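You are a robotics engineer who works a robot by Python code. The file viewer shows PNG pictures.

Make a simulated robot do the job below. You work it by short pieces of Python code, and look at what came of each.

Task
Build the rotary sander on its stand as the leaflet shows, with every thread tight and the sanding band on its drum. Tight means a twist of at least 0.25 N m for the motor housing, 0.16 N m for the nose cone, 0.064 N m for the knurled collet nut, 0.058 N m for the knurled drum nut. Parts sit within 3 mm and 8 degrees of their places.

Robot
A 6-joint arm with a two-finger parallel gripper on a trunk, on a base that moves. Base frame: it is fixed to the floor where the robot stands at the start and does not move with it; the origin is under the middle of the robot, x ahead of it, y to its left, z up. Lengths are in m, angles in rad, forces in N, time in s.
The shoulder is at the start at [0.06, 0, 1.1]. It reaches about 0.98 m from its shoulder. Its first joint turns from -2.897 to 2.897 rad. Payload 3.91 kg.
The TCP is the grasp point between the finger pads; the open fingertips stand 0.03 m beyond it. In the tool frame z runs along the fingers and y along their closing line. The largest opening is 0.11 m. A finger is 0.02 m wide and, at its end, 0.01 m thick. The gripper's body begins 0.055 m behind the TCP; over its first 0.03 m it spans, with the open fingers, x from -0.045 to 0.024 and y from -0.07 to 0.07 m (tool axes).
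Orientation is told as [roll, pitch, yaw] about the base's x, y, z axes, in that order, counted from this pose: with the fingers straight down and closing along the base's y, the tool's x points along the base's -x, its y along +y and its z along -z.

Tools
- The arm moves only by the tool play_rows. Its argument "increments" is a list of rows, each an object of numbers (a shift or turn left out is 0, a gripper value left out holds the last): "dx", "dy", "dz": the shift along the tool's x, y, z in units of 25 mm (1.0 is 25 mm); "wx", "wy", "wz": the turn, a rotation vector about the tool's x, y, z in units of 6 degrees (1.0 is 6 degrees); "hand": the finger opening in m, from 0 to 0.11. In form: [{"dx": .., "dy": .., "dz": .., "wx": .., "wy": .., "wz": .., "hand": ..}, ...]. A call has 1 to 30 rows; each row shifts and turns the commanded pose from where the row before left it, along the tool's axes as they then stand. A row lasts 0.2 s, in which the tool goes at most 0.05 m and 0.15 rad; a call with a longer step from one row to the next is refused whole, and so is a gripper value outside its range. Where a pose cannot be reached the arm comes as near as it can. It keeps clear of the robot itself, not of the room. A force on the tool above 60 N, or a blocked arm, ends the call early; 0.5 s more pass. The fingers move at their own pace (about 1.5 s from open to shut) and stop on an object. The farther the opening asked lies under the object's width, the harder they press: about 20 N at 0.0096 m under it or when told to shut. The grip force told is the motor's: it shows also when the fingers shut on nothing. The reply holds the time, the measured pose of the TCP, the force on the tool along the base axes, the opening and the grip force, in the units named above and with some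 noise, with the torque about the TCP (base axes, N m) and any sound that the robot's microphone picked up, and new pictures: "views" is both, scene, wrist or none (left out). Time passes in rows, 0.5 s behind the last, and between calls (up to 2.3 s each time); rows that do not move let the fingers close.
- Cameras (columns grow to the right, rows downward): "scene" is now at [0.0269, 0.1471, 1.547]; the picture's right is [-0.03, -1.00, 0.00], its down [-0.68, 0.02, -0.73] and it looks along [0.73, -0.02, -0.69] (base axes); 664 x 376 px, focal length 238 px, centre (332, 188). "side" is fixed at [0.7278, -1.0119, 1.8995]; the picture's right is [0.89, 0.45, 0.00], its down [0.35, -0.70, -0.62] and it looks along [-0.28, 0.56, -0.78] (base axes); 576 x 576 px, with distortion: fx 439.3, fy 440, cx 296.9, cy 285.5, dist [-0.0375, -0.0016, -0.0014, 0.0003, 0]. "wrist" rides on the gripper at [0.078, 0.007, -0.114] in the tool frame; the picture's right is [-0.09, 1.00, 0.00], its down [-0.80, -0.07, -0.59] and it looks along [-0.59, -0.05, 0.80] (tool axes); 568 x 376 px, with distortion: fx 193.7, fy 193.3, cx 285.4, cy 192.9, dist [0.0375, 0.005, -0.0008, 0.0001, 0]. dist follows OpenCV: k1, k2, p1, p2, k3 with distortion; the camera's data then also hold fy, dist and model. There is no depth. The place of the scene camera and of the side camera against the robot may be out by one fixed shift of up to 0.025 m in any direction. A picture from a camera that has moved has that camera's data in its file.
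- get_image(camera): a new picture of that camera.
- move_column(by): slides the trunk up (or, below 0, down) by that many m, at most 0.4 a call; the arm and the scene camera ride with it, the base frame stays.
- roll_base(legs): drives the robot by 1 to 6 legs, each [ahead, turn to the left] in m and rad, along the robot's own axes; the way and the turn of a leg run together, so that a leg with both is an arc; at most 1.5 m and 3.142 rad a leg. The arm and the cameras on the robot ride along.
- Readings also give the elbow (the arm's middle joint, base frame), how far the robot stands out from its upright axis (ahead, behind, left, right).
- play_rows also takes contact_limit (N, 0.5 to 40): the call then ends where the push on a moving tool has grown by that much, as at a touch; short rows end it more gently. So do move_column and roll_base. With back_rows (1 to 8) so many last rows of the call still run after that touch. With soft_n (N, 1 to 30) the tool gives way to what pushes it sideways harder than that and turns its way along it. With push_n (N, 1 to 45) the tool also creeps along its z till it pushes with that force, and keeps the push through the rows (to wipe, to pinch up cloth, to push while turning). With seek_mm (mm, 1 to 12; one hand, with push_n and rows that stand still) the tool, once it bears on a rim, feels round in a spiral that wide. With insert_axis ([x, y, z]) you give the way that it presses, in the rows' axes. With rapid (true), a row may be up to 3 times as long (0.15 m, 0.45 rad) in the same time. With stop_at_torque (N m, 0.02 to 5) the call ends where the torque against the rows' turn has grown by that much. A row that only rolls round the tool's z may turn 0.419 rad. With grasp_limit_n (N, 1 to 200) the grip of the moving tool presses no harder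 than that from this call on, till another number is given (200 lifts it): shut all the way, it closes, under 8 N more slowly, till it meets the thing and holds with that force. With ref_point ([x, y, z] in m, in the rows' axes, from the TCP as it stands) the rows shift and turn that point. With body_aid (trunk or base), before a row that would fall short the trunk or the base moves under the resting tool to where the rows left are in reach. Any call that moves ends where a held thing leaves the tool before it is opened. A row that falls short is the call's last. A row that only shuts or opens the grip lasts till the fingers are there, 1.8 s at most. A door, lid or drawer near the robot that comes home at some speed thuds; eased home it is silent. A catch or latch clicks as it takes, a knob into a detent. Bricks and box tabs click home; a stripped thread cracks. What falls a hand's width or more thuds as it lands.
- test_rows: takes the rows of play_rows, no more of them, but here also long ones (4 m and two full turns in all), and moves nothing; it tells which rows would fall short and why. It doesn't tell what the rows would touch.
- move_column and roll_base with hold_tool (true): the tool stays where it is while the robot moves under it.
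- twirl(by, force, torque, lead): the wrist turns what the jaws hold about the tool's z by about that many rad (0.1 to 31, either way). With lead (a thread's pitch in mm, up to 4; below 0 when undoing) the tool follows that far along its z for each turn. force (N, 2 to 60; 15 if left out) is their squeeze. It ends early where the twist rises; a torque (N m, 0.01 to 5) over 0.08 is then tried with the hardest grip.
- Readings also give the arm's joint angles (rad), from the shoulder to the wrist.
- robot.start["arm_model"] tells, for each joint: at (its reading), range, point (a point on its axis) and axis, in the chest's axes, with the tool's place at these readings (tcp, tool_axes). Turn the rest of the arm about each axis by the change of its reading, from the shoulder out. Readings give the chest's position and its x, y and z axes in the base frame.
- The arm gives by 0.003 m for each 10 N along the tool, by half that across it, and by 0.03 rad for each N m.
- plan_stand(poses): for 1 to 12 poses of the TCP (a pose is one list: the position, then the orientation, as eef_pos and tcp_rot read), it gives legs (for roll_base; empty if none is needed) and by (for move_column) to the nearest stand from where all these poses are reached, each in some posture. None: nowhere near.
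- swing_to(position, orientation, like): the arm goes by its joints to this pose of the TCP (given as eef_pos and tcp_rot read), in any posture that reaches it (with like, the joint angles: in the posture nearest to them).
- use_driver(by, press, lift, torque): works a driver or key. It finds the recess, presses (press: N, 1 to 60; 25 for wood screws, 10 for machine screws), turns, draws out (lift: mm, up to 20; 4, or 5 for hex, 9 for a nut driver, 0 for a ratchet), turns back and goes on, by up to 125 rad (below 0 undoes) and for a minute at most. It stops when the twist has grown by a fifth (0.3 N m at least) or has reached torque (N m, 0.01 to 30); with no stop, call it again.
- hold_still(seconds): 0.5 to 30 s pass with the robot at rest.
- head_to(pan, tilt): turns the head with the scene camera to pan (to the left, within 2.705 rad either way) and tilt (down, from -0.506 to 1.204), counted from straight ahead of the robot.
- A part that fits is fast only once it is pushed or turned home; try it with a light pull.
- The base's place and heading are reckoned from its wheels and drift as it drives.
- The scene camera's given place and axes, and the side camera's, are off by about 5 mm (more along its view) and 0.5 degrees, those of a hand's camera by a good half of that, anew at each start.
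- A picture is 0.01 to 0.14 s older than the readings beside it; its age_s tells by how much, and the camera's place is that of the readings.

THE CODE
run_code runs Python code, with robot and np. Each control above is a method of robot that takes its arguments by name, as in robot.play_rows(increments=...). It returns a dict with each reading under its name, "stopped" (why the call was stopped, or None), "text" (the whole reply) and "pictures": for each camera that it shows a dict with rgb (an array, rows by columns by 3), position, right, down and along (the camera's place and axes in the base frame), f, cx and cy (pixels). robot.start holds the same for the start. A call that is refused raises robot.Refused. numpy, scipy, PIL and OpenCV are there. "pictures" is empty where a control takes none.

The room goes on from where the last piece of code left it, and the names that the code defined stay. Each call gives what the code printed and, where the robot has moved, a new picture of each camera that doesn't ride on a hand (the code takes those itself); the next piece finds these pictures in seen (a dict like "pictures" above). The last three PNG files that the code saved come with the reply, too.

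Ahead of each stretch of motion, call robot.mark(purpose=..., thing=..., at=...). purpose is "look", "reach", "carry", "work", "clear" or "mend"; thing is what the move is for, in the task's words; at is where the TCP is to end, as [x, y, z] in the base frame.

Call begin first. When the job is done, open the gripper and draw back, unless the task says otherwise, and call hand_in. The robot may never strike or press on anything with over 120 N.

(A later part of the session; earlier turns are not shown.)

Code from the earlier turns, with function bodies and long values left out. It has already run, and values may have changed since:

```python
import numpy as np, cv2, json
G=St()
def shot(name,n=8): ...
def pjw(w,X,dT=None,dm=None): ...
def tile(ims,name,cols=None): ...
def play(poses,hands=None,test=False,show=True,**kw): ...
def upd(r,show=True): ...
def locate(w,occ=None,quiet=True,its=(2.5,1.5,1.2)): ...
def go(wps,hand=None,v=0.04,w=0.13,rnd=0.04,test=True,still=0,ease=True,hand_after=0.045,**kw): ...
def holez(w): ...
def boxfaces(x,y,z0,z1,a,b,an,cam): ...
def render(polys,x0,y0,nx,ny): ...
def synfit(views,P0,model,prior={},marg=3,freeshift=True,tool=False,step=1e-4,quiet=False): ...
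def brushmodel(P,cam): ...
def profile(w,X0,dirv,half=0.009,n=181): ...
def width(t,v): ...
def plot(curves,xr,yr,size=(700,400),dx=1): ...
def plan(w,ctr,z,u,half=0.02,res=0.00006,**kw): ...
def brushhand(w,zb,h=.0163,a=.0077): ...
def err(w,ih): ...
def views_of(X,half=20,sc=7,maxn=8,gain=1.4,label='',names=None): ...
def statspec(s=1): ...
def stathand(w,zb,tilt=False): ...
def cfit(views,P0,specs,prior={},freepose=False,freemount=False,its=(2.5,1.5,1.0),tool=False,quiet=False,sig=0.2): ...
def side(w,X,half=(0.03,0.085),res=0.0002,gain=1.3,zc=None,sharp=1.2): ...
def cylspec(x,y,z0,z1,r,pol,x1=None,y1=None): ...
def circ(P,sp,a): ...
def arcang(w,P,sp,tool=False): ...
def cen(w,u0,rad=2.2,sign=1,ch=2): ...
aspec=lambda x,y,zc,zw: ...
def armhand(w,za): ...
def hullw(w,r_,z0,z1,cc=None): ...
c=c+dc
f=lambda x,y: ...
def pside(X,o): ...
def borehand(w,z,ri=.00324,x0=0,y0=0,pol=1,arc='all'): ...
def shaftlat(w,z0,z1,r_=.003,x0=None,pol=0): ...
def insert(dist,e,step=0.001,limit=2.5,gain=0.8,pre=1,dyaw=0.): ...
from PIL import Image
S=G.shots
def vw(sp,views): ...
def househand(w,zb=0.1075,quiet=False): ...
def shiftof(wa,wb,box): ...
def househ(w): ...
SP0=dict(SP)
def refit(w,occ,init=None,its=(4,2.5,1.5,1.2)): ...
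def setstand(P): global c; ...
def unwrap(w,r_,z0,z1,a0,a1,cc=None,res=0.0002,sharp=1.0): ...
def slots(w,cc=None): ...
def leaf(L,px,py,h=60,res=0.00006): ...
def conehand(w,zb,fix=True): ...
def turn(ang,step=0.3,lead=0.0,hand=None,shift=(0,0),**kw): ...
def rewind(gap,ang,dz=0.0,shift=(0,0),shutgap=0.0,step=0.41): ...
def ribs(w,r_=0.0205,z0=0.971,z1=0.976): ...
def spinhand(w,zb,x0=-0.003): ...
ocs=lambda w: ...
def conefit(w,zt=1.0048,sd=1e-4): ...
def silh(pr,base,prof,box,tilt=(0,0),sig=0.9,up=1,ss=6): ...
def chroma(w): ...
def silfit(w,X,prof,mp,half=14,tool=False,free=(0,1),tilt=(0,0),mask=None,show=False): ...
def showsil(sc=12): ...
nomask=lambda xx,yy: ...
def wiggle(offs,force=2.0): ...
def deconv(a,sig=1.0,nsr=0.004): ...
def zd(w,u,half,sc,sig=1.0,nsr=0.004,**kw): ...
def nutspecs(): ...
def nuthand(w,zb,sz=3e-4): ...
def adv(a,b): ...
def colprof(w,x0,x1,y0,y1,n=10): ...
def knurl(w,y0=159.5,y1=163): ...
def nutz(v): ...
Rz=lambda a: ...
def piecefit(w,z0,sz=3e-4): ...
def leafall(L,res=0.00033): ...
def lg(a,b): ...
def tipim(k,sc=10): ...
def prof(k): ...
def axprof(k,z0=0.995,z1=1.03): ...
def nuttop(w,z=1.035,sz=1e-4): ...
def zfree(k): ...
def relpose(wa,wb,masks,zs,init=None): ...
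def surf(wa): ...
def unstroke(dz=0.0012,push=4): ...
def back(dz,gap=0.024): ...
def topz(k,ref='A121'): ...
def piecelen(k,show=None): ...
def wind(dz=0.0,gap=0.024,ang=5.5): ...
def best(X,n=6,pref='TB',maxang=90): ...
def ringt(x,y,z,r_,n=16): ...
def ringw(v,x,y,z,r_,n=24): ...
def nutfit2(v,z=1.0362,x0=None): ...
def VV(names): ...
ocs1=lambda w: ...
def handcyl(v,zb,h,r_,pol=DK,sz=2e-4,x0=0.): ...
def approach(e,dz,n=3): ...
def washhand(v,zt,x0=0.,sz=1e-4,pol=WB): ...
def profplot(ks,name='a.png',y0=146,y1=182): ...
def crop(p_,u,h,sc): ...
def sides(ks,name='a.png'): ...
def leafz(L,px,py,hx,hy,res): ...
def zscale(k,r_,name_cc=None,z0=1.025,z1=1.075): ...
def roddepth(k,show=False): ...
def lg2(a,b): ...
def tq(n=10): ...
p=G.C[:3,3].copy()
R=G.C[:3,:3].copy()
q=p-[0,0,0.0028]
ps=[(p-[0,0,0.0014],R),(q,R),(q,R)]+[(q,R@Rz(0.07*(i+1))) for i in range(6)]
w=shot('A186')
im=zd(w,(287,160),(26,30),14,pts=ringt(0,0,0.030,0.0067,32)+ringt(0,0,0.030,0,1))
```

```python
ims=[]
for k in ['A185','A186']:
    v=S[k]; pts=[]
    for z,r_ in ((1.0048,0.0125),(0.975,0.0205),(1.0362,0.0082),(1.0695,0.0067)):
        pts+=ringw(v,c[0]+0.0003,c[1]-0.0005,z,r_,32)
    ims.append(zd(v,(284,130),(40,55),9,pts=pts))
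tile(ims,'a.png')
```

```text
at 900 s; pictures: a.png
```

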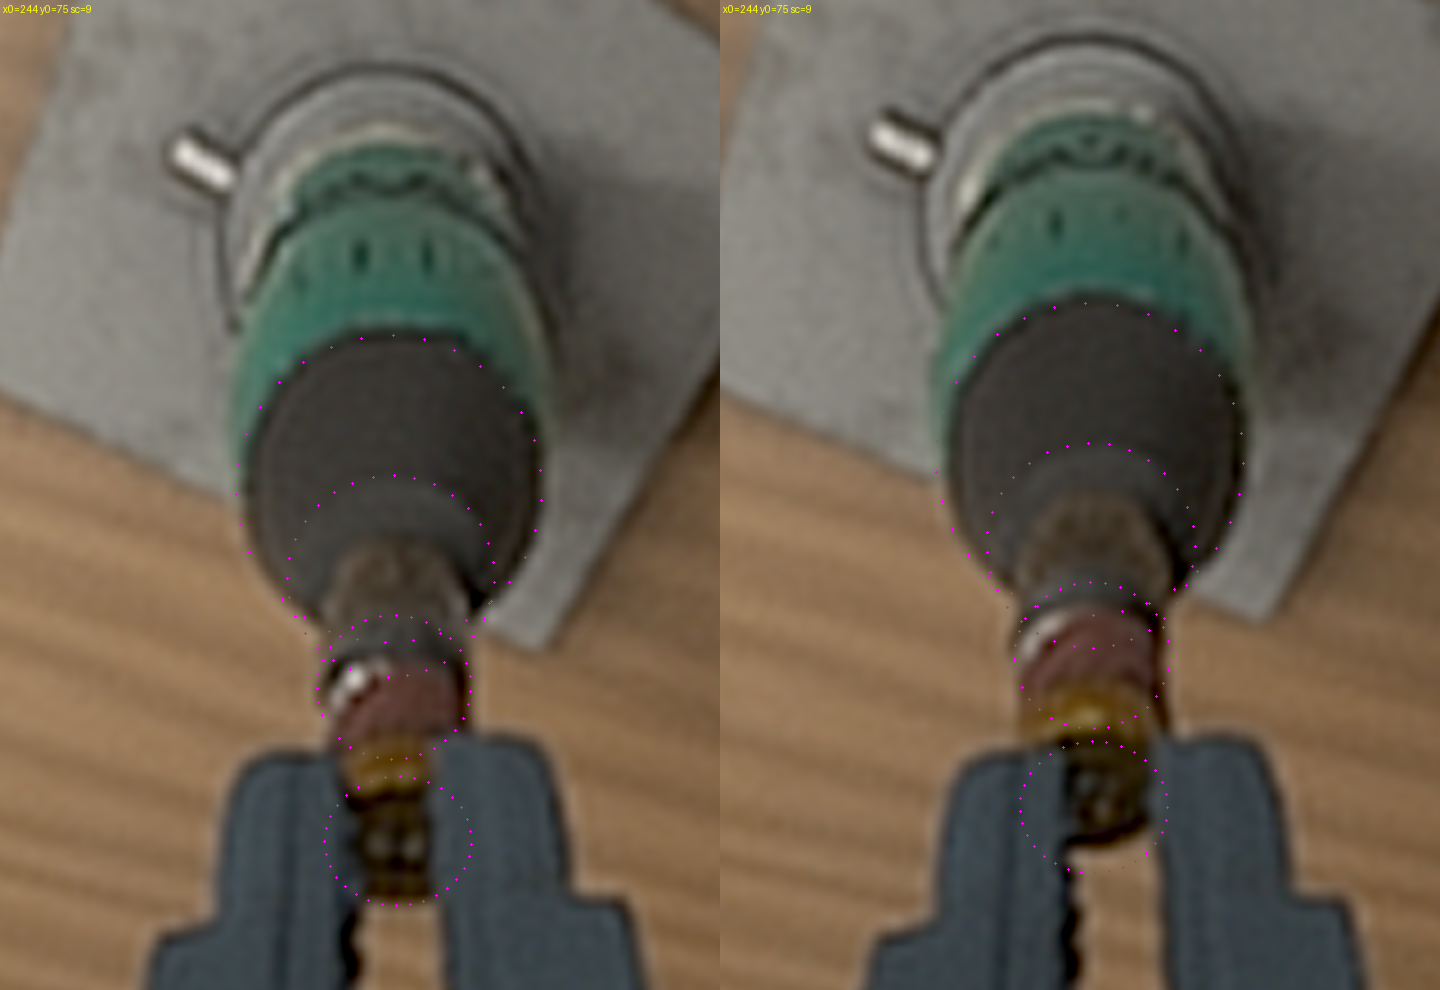

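```python
robot.mark(purpose="clear",thing="knurled drum nut",at=[0.5685,0.233,1.112])
p=G.C[:3,3].copy(); R=G.C[:3,:3].copy()
ps=[(p+d,R) for d in ([0,0,0.002],[0,0,0.005],[-0.001,-0.001,0.009],[-0.002,-0.002,0.013],[-0.002,-0.002,0.013],[-0.002,-0.002,0.013])]
r=play(ps,[None,None,None,0.03,0.03,0.03])
w=shot('A187'); locate(w,ocs1(w)); print(w['T'][0])
ims=[]
for k in ['A186','A187']:
    v=S[k]; pts=[]
    for z,r_ in ((1.0048,0.0125),(0.975,0.0205),(1.0362,0.0082),(1.0695,0.0067)):
        pts+=ringw(v,c[0]+0.0003,c[1]-0.0005,z,r_,32)
    ims.append(zd(v,(284,130),(40,55),9,pts=pts))
tile(ims,'a.png'); tile([zscale(k,0.0074) for k in ['A153','A154','A185','A186','A187']],'b.png')
```

```text
t 901.5 p [0.5675 0.233  1.1081] rpy [0.003, -0.001, 0.264] F [-0.14, -0.23, -0.02] T [0.0, -0.05, 0.05] gap 0.0297 grip 0.1 q6 0.6
   fused [0.5677 0.2329 1.1087] [ 0.0036 -0.0009  0.265 ]
A187 pose [0.5676 0.2329 1.1086] [ 0.0041 -0.0013  0.2643] minus cmd [-0.2383  0.7289 -1.3971] [ 4.2738 -0.1822  0.9196]
located n 116 dT [ 0.086  -0.196   0.7674 -0.4325 -0.2461 -0.6704]
[0.5677 0.2327 1.1094]
at 902 s; pictures: scene, side, a.png, b.png
```

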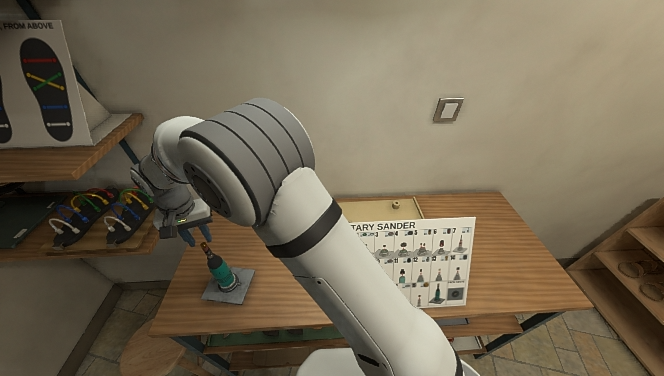

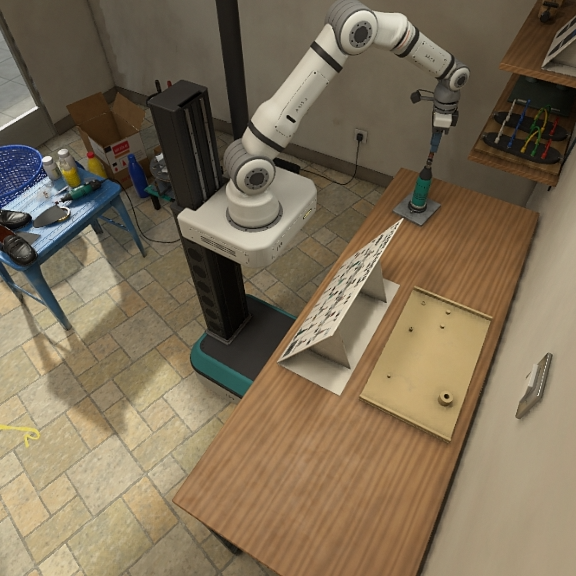

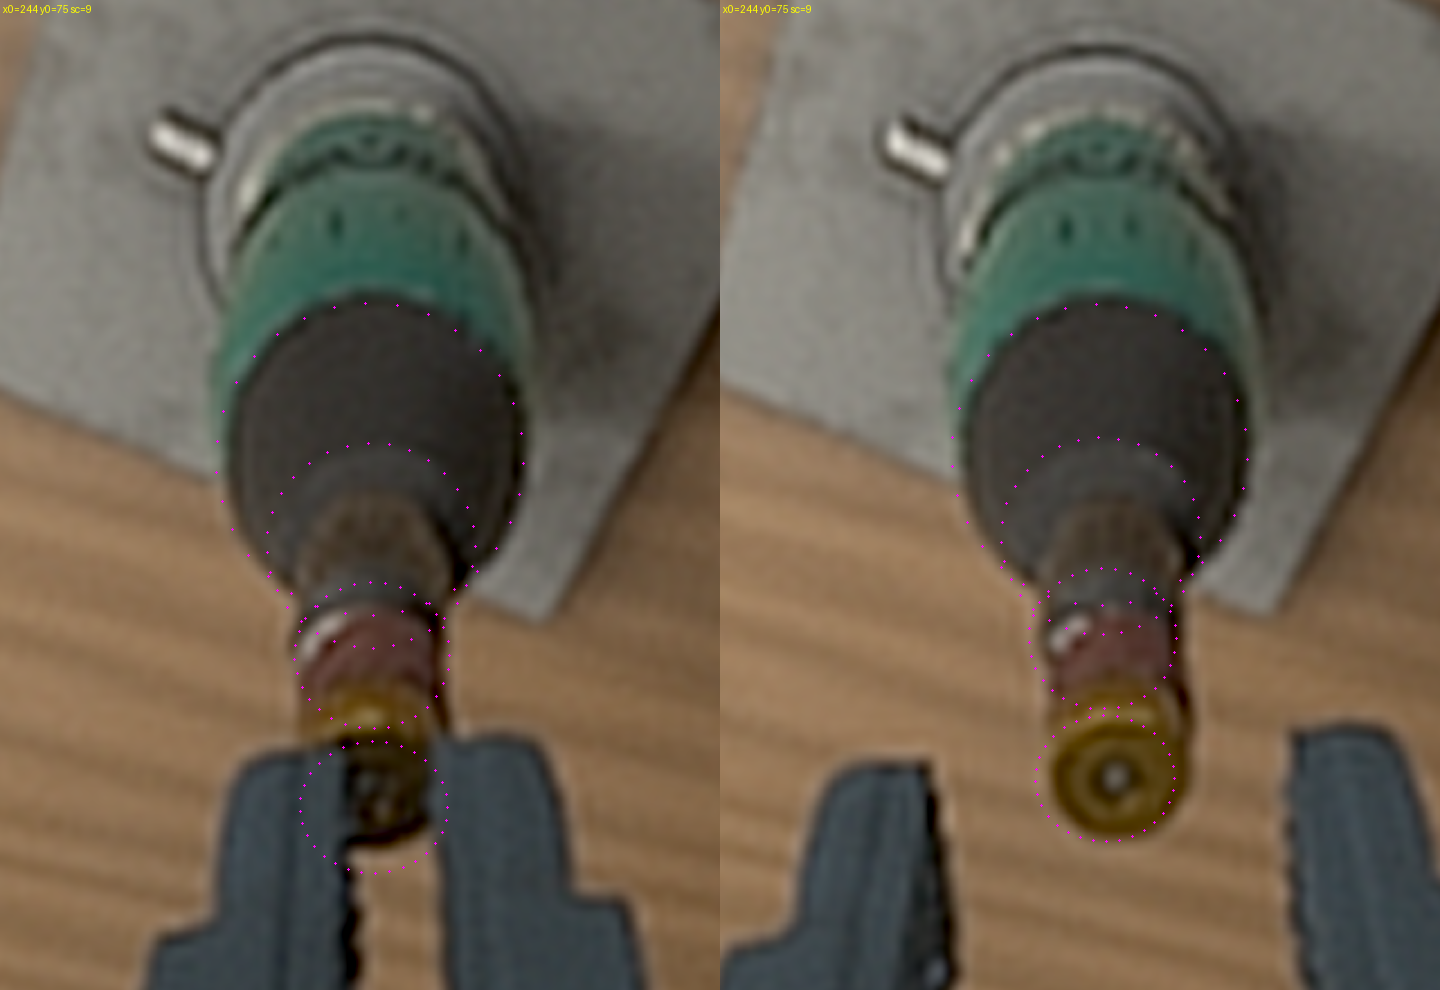

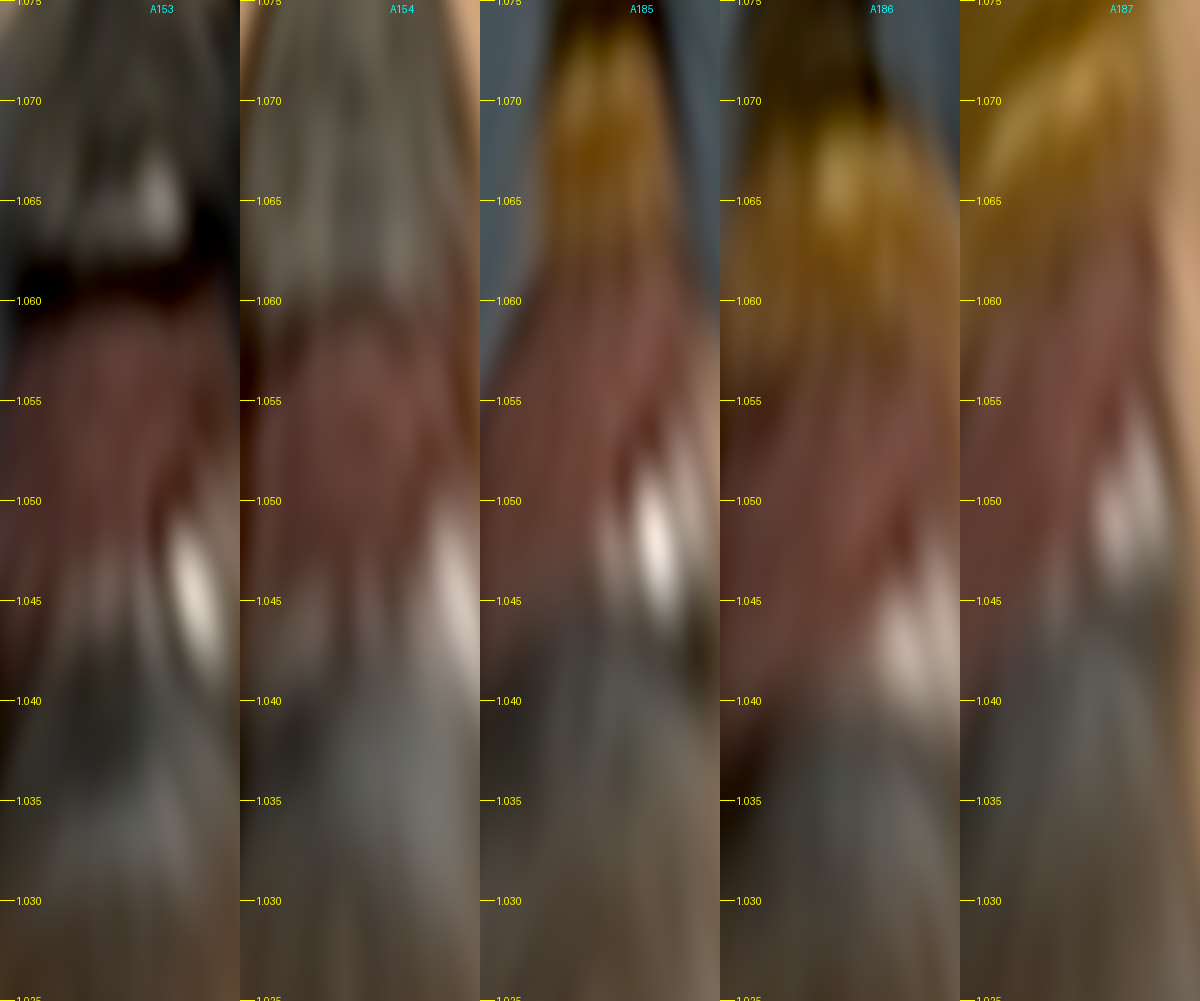

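```python
w=S['A187']; Pr=refit(dict(w),ocs1(w)); print('stand turn',np.degrees(Pr['psi']-SP0['psi']),'shift',Pr['sx']-SP0['sx'],Pr['sy']-SP0['sy'])
robot.mark(purpose="clear",thing="rotary sander",at=[0.5677,0.2325,1.122])
p=G.C[:3,3].copy(); R=G.C[:3,:3].copy()
ps=[(p+[0,0,0.004*(i+1)],R@Rz(0.14*(i+1))) for i in range(3)]; ps.append(ps[-1])
r=play(ps,[0.04]*4,stop_at_torque=0.02)
w=shot('A188'); locate(w,ocs1(w)); print(w['T'][0])
zd(w,(284,125),(50,55),9).save('a.png')
```

```text
fit n 116 mad px 0.196 sx=566.72(0.09) sy=232.38(0.08) psi=-241.87(1.75)
stand turn -25.30310021962931 shift 0.014287349774817604 0.022805632417681965
t 902.5 p [0.5667 0.2321 1.1212] rpy [0.004, 0.0, -0.16] F [-0.3, -0.5, 0.0] T [-0.02, 0.04, 0.0] gap 0.0399 grip 0.1 q6 1.028
   fused [0.5673 0.2327 1.1212] [ 0.0041 -0.0007 -0.1601]
A188 pose [0.5667 0.2326 1.1209] [ 0.0042 -0.0011 -0.1602] minus cmd [-1.1506  0.4211 -1.1117] [ 3.9639 -1.718  -3.5859]
located n 128 dT [ 0.3951  0.0228  0.8438  0.086  -1.0167 -1.1934]
[0.5671 0.2326 1.1218]
at 903 s; pictures: scene, side, a.png
```

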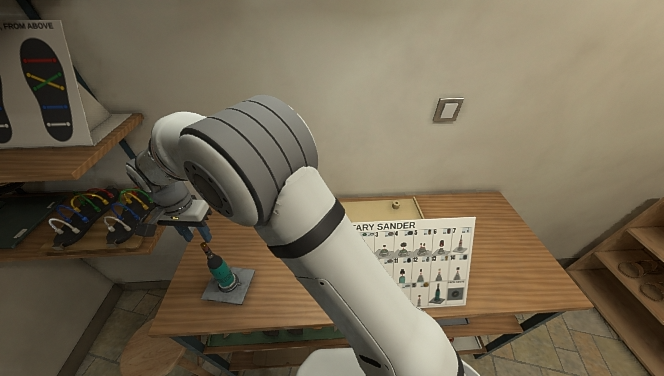

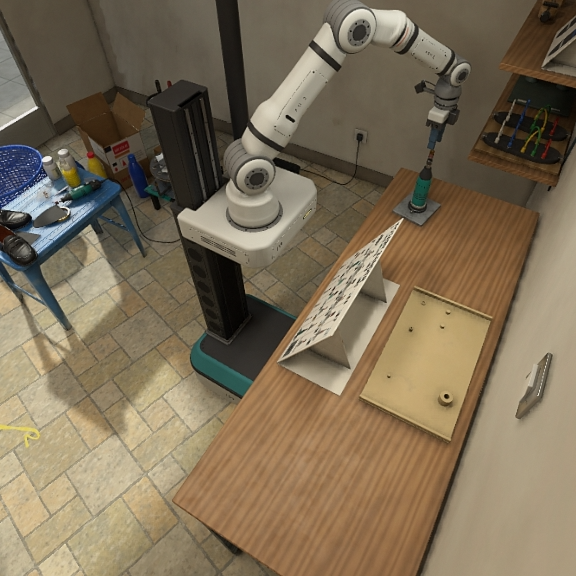

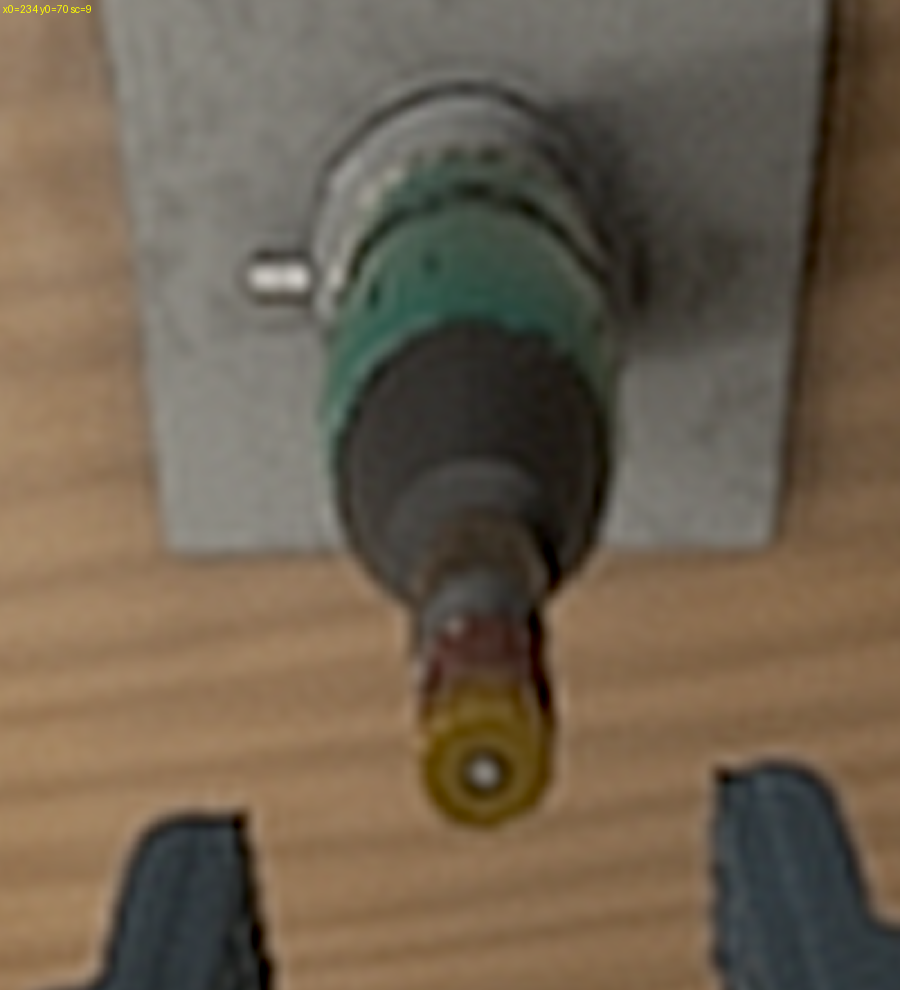

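```python
robot.mark(purpose="clear",thing="rotary sander",at=[0.56,0.08,1.16])
R=G.C[:3,:3].copy()
r=go([(np.array([0.565,0.205,1.145]),R),(np.array([0.56,0.08,1.16]),R)],hand=0.07,still=2)
w=shot('A189')
u=pjw(w,np.array([[c[0],c[1],0.96]]))[0]; print(u)
zd(w,u,(75,70),7).save('a.png')
sd=robot.get_image(camera='side')['pictures']['side']['rgb']; Image.fromarray(sd[120:240,380:470]).resize((810,1080),Image.BICUBIC).save('b.png')
```

```text
t 904.3 p [0.5579 0.0793 1.1581] rpy [0.005, -0.002, -0.159] F [0.03, -0.15, 0.14] T [-0.01, -0.03, -0.02] gap 0.0698 grip 0.0 q6 0.831
   fused [0.559  0.08   1.1582] [ 0.0073 -0.0027 -0.1584]
A189 pose [0.5591 0.08   1.1579] [ 0.0077 -0.0028 -0.1583] minus cmd [-0.9153  0.0168 -2.0716] [ 7.1254 -3.9812 -1.6316]
[392.2095  88.5845]
at 904 s; pictures: scene, side, a.png, b.png
```

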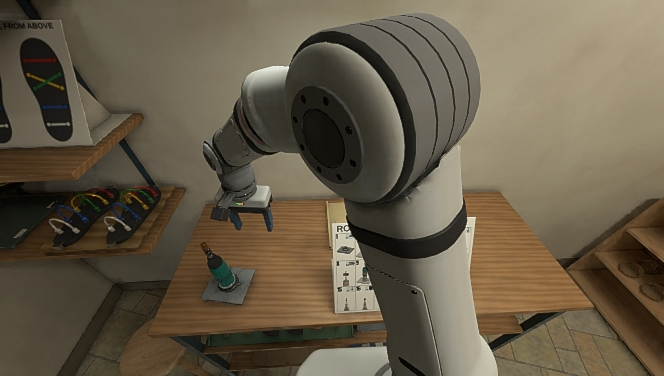

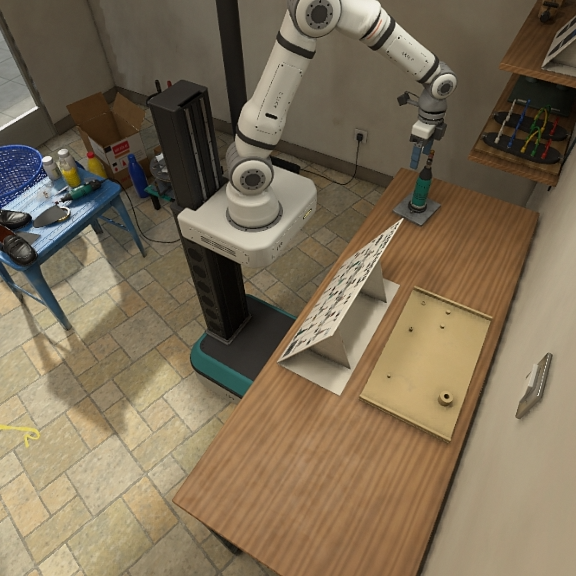

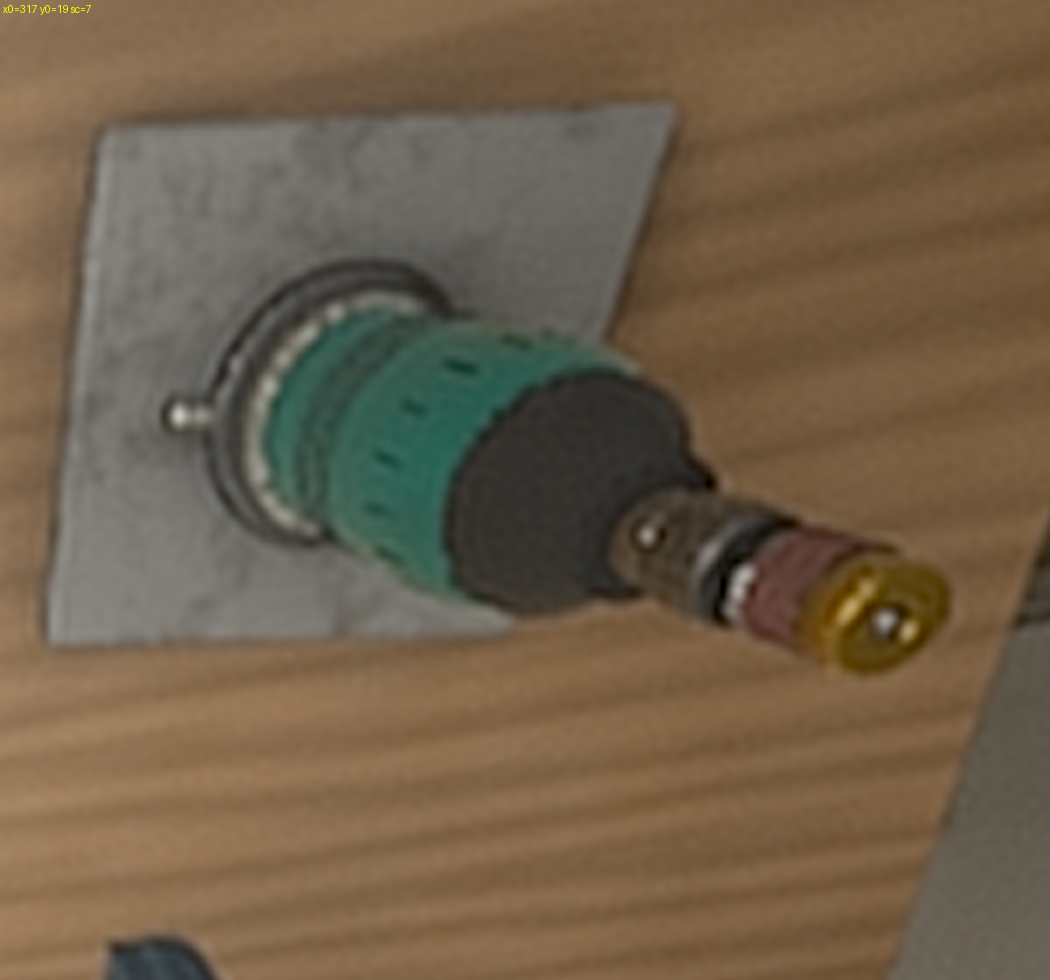

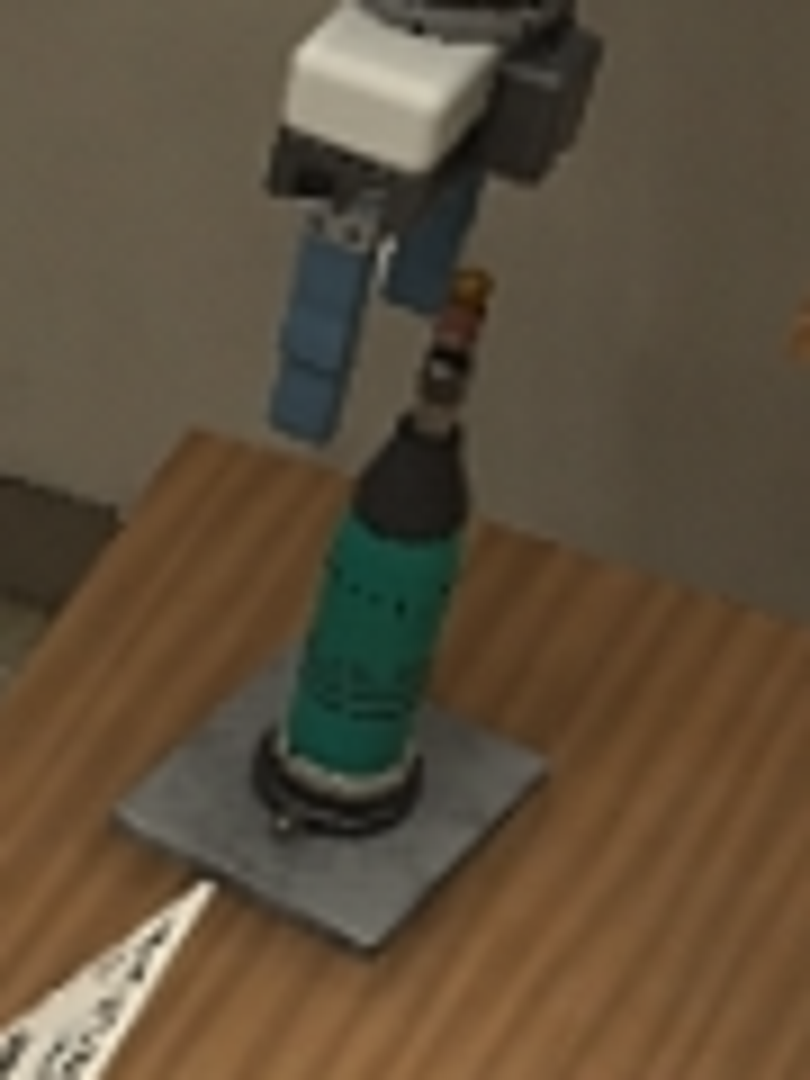

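```python
w=S['A189']
try: locate(w,ocs1(w))
except Exception as e: print(e)
v=dict(w); v['rgbf']=deconv(w['rgbf'],0.9,0.01)
im=side(v,[c[0]+0.0002,c[1]+0.0003,1.03],half=(0.025,0.06),res=0.00012,gain=1.2,sharp=0)
G.tgt0=G.tgt.copy()
tile([im,zscale('A189',0.0073,c+[0.0001,0.0003])],'a.png')
sd=np.mean([robot.get_image(camera='side')['pictures']['side']['rgb'].astype(float) for i in range(6)],0).astype(np.uint8)
Image.fromarray(sd[275:450,345:505]).resize((960,1050),Image.BICUBIC).save('b.png')
```

```text
located n 118 dT [ 0.2191 -0.3331  0.3709 -0.6578 -0.6837 -0.8102]
at 904 s; pictures: a.png, b.png
```

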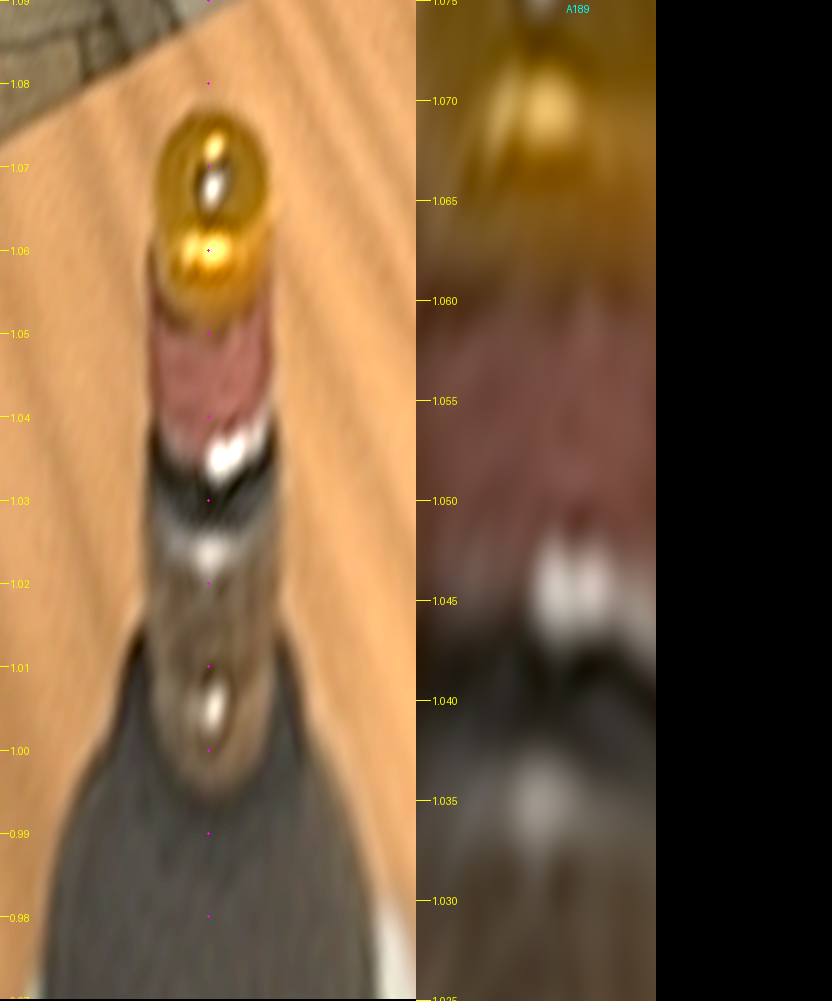

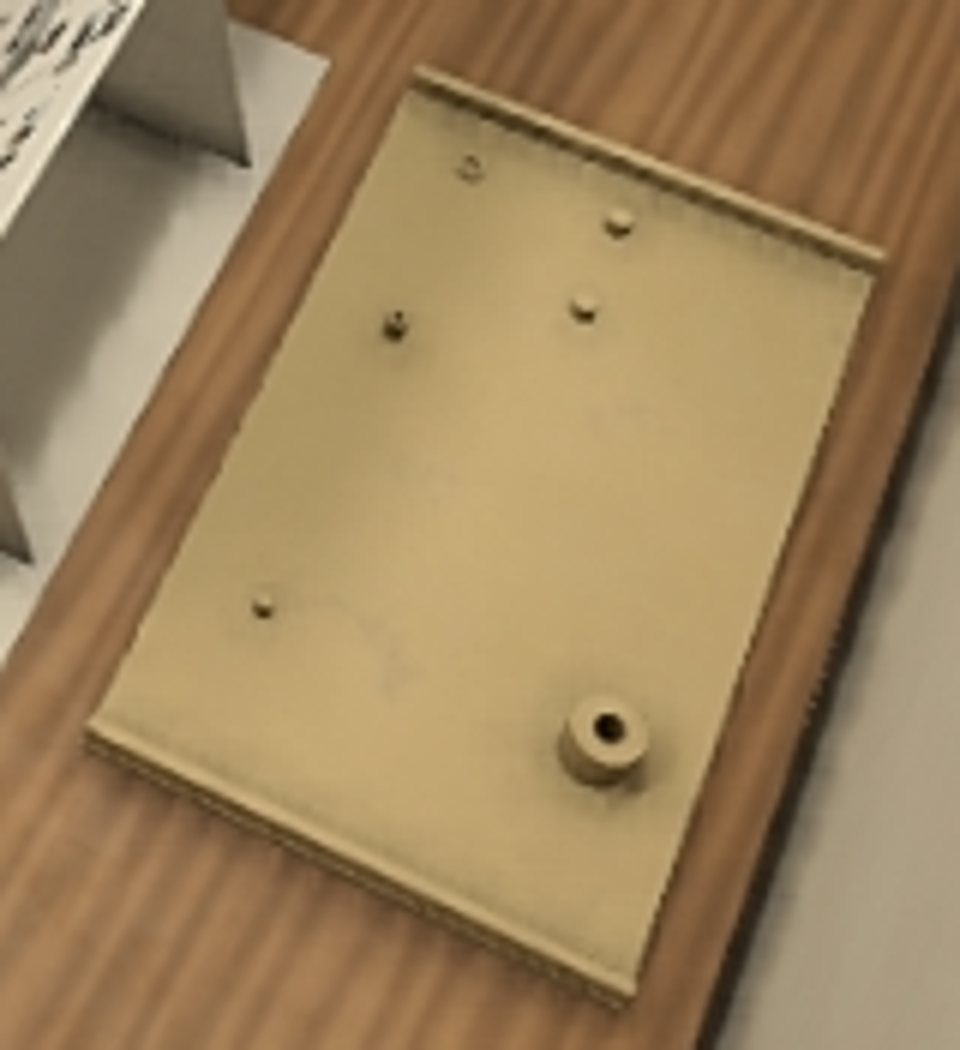

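Request:
hand_in()

```text
Handed in.
```

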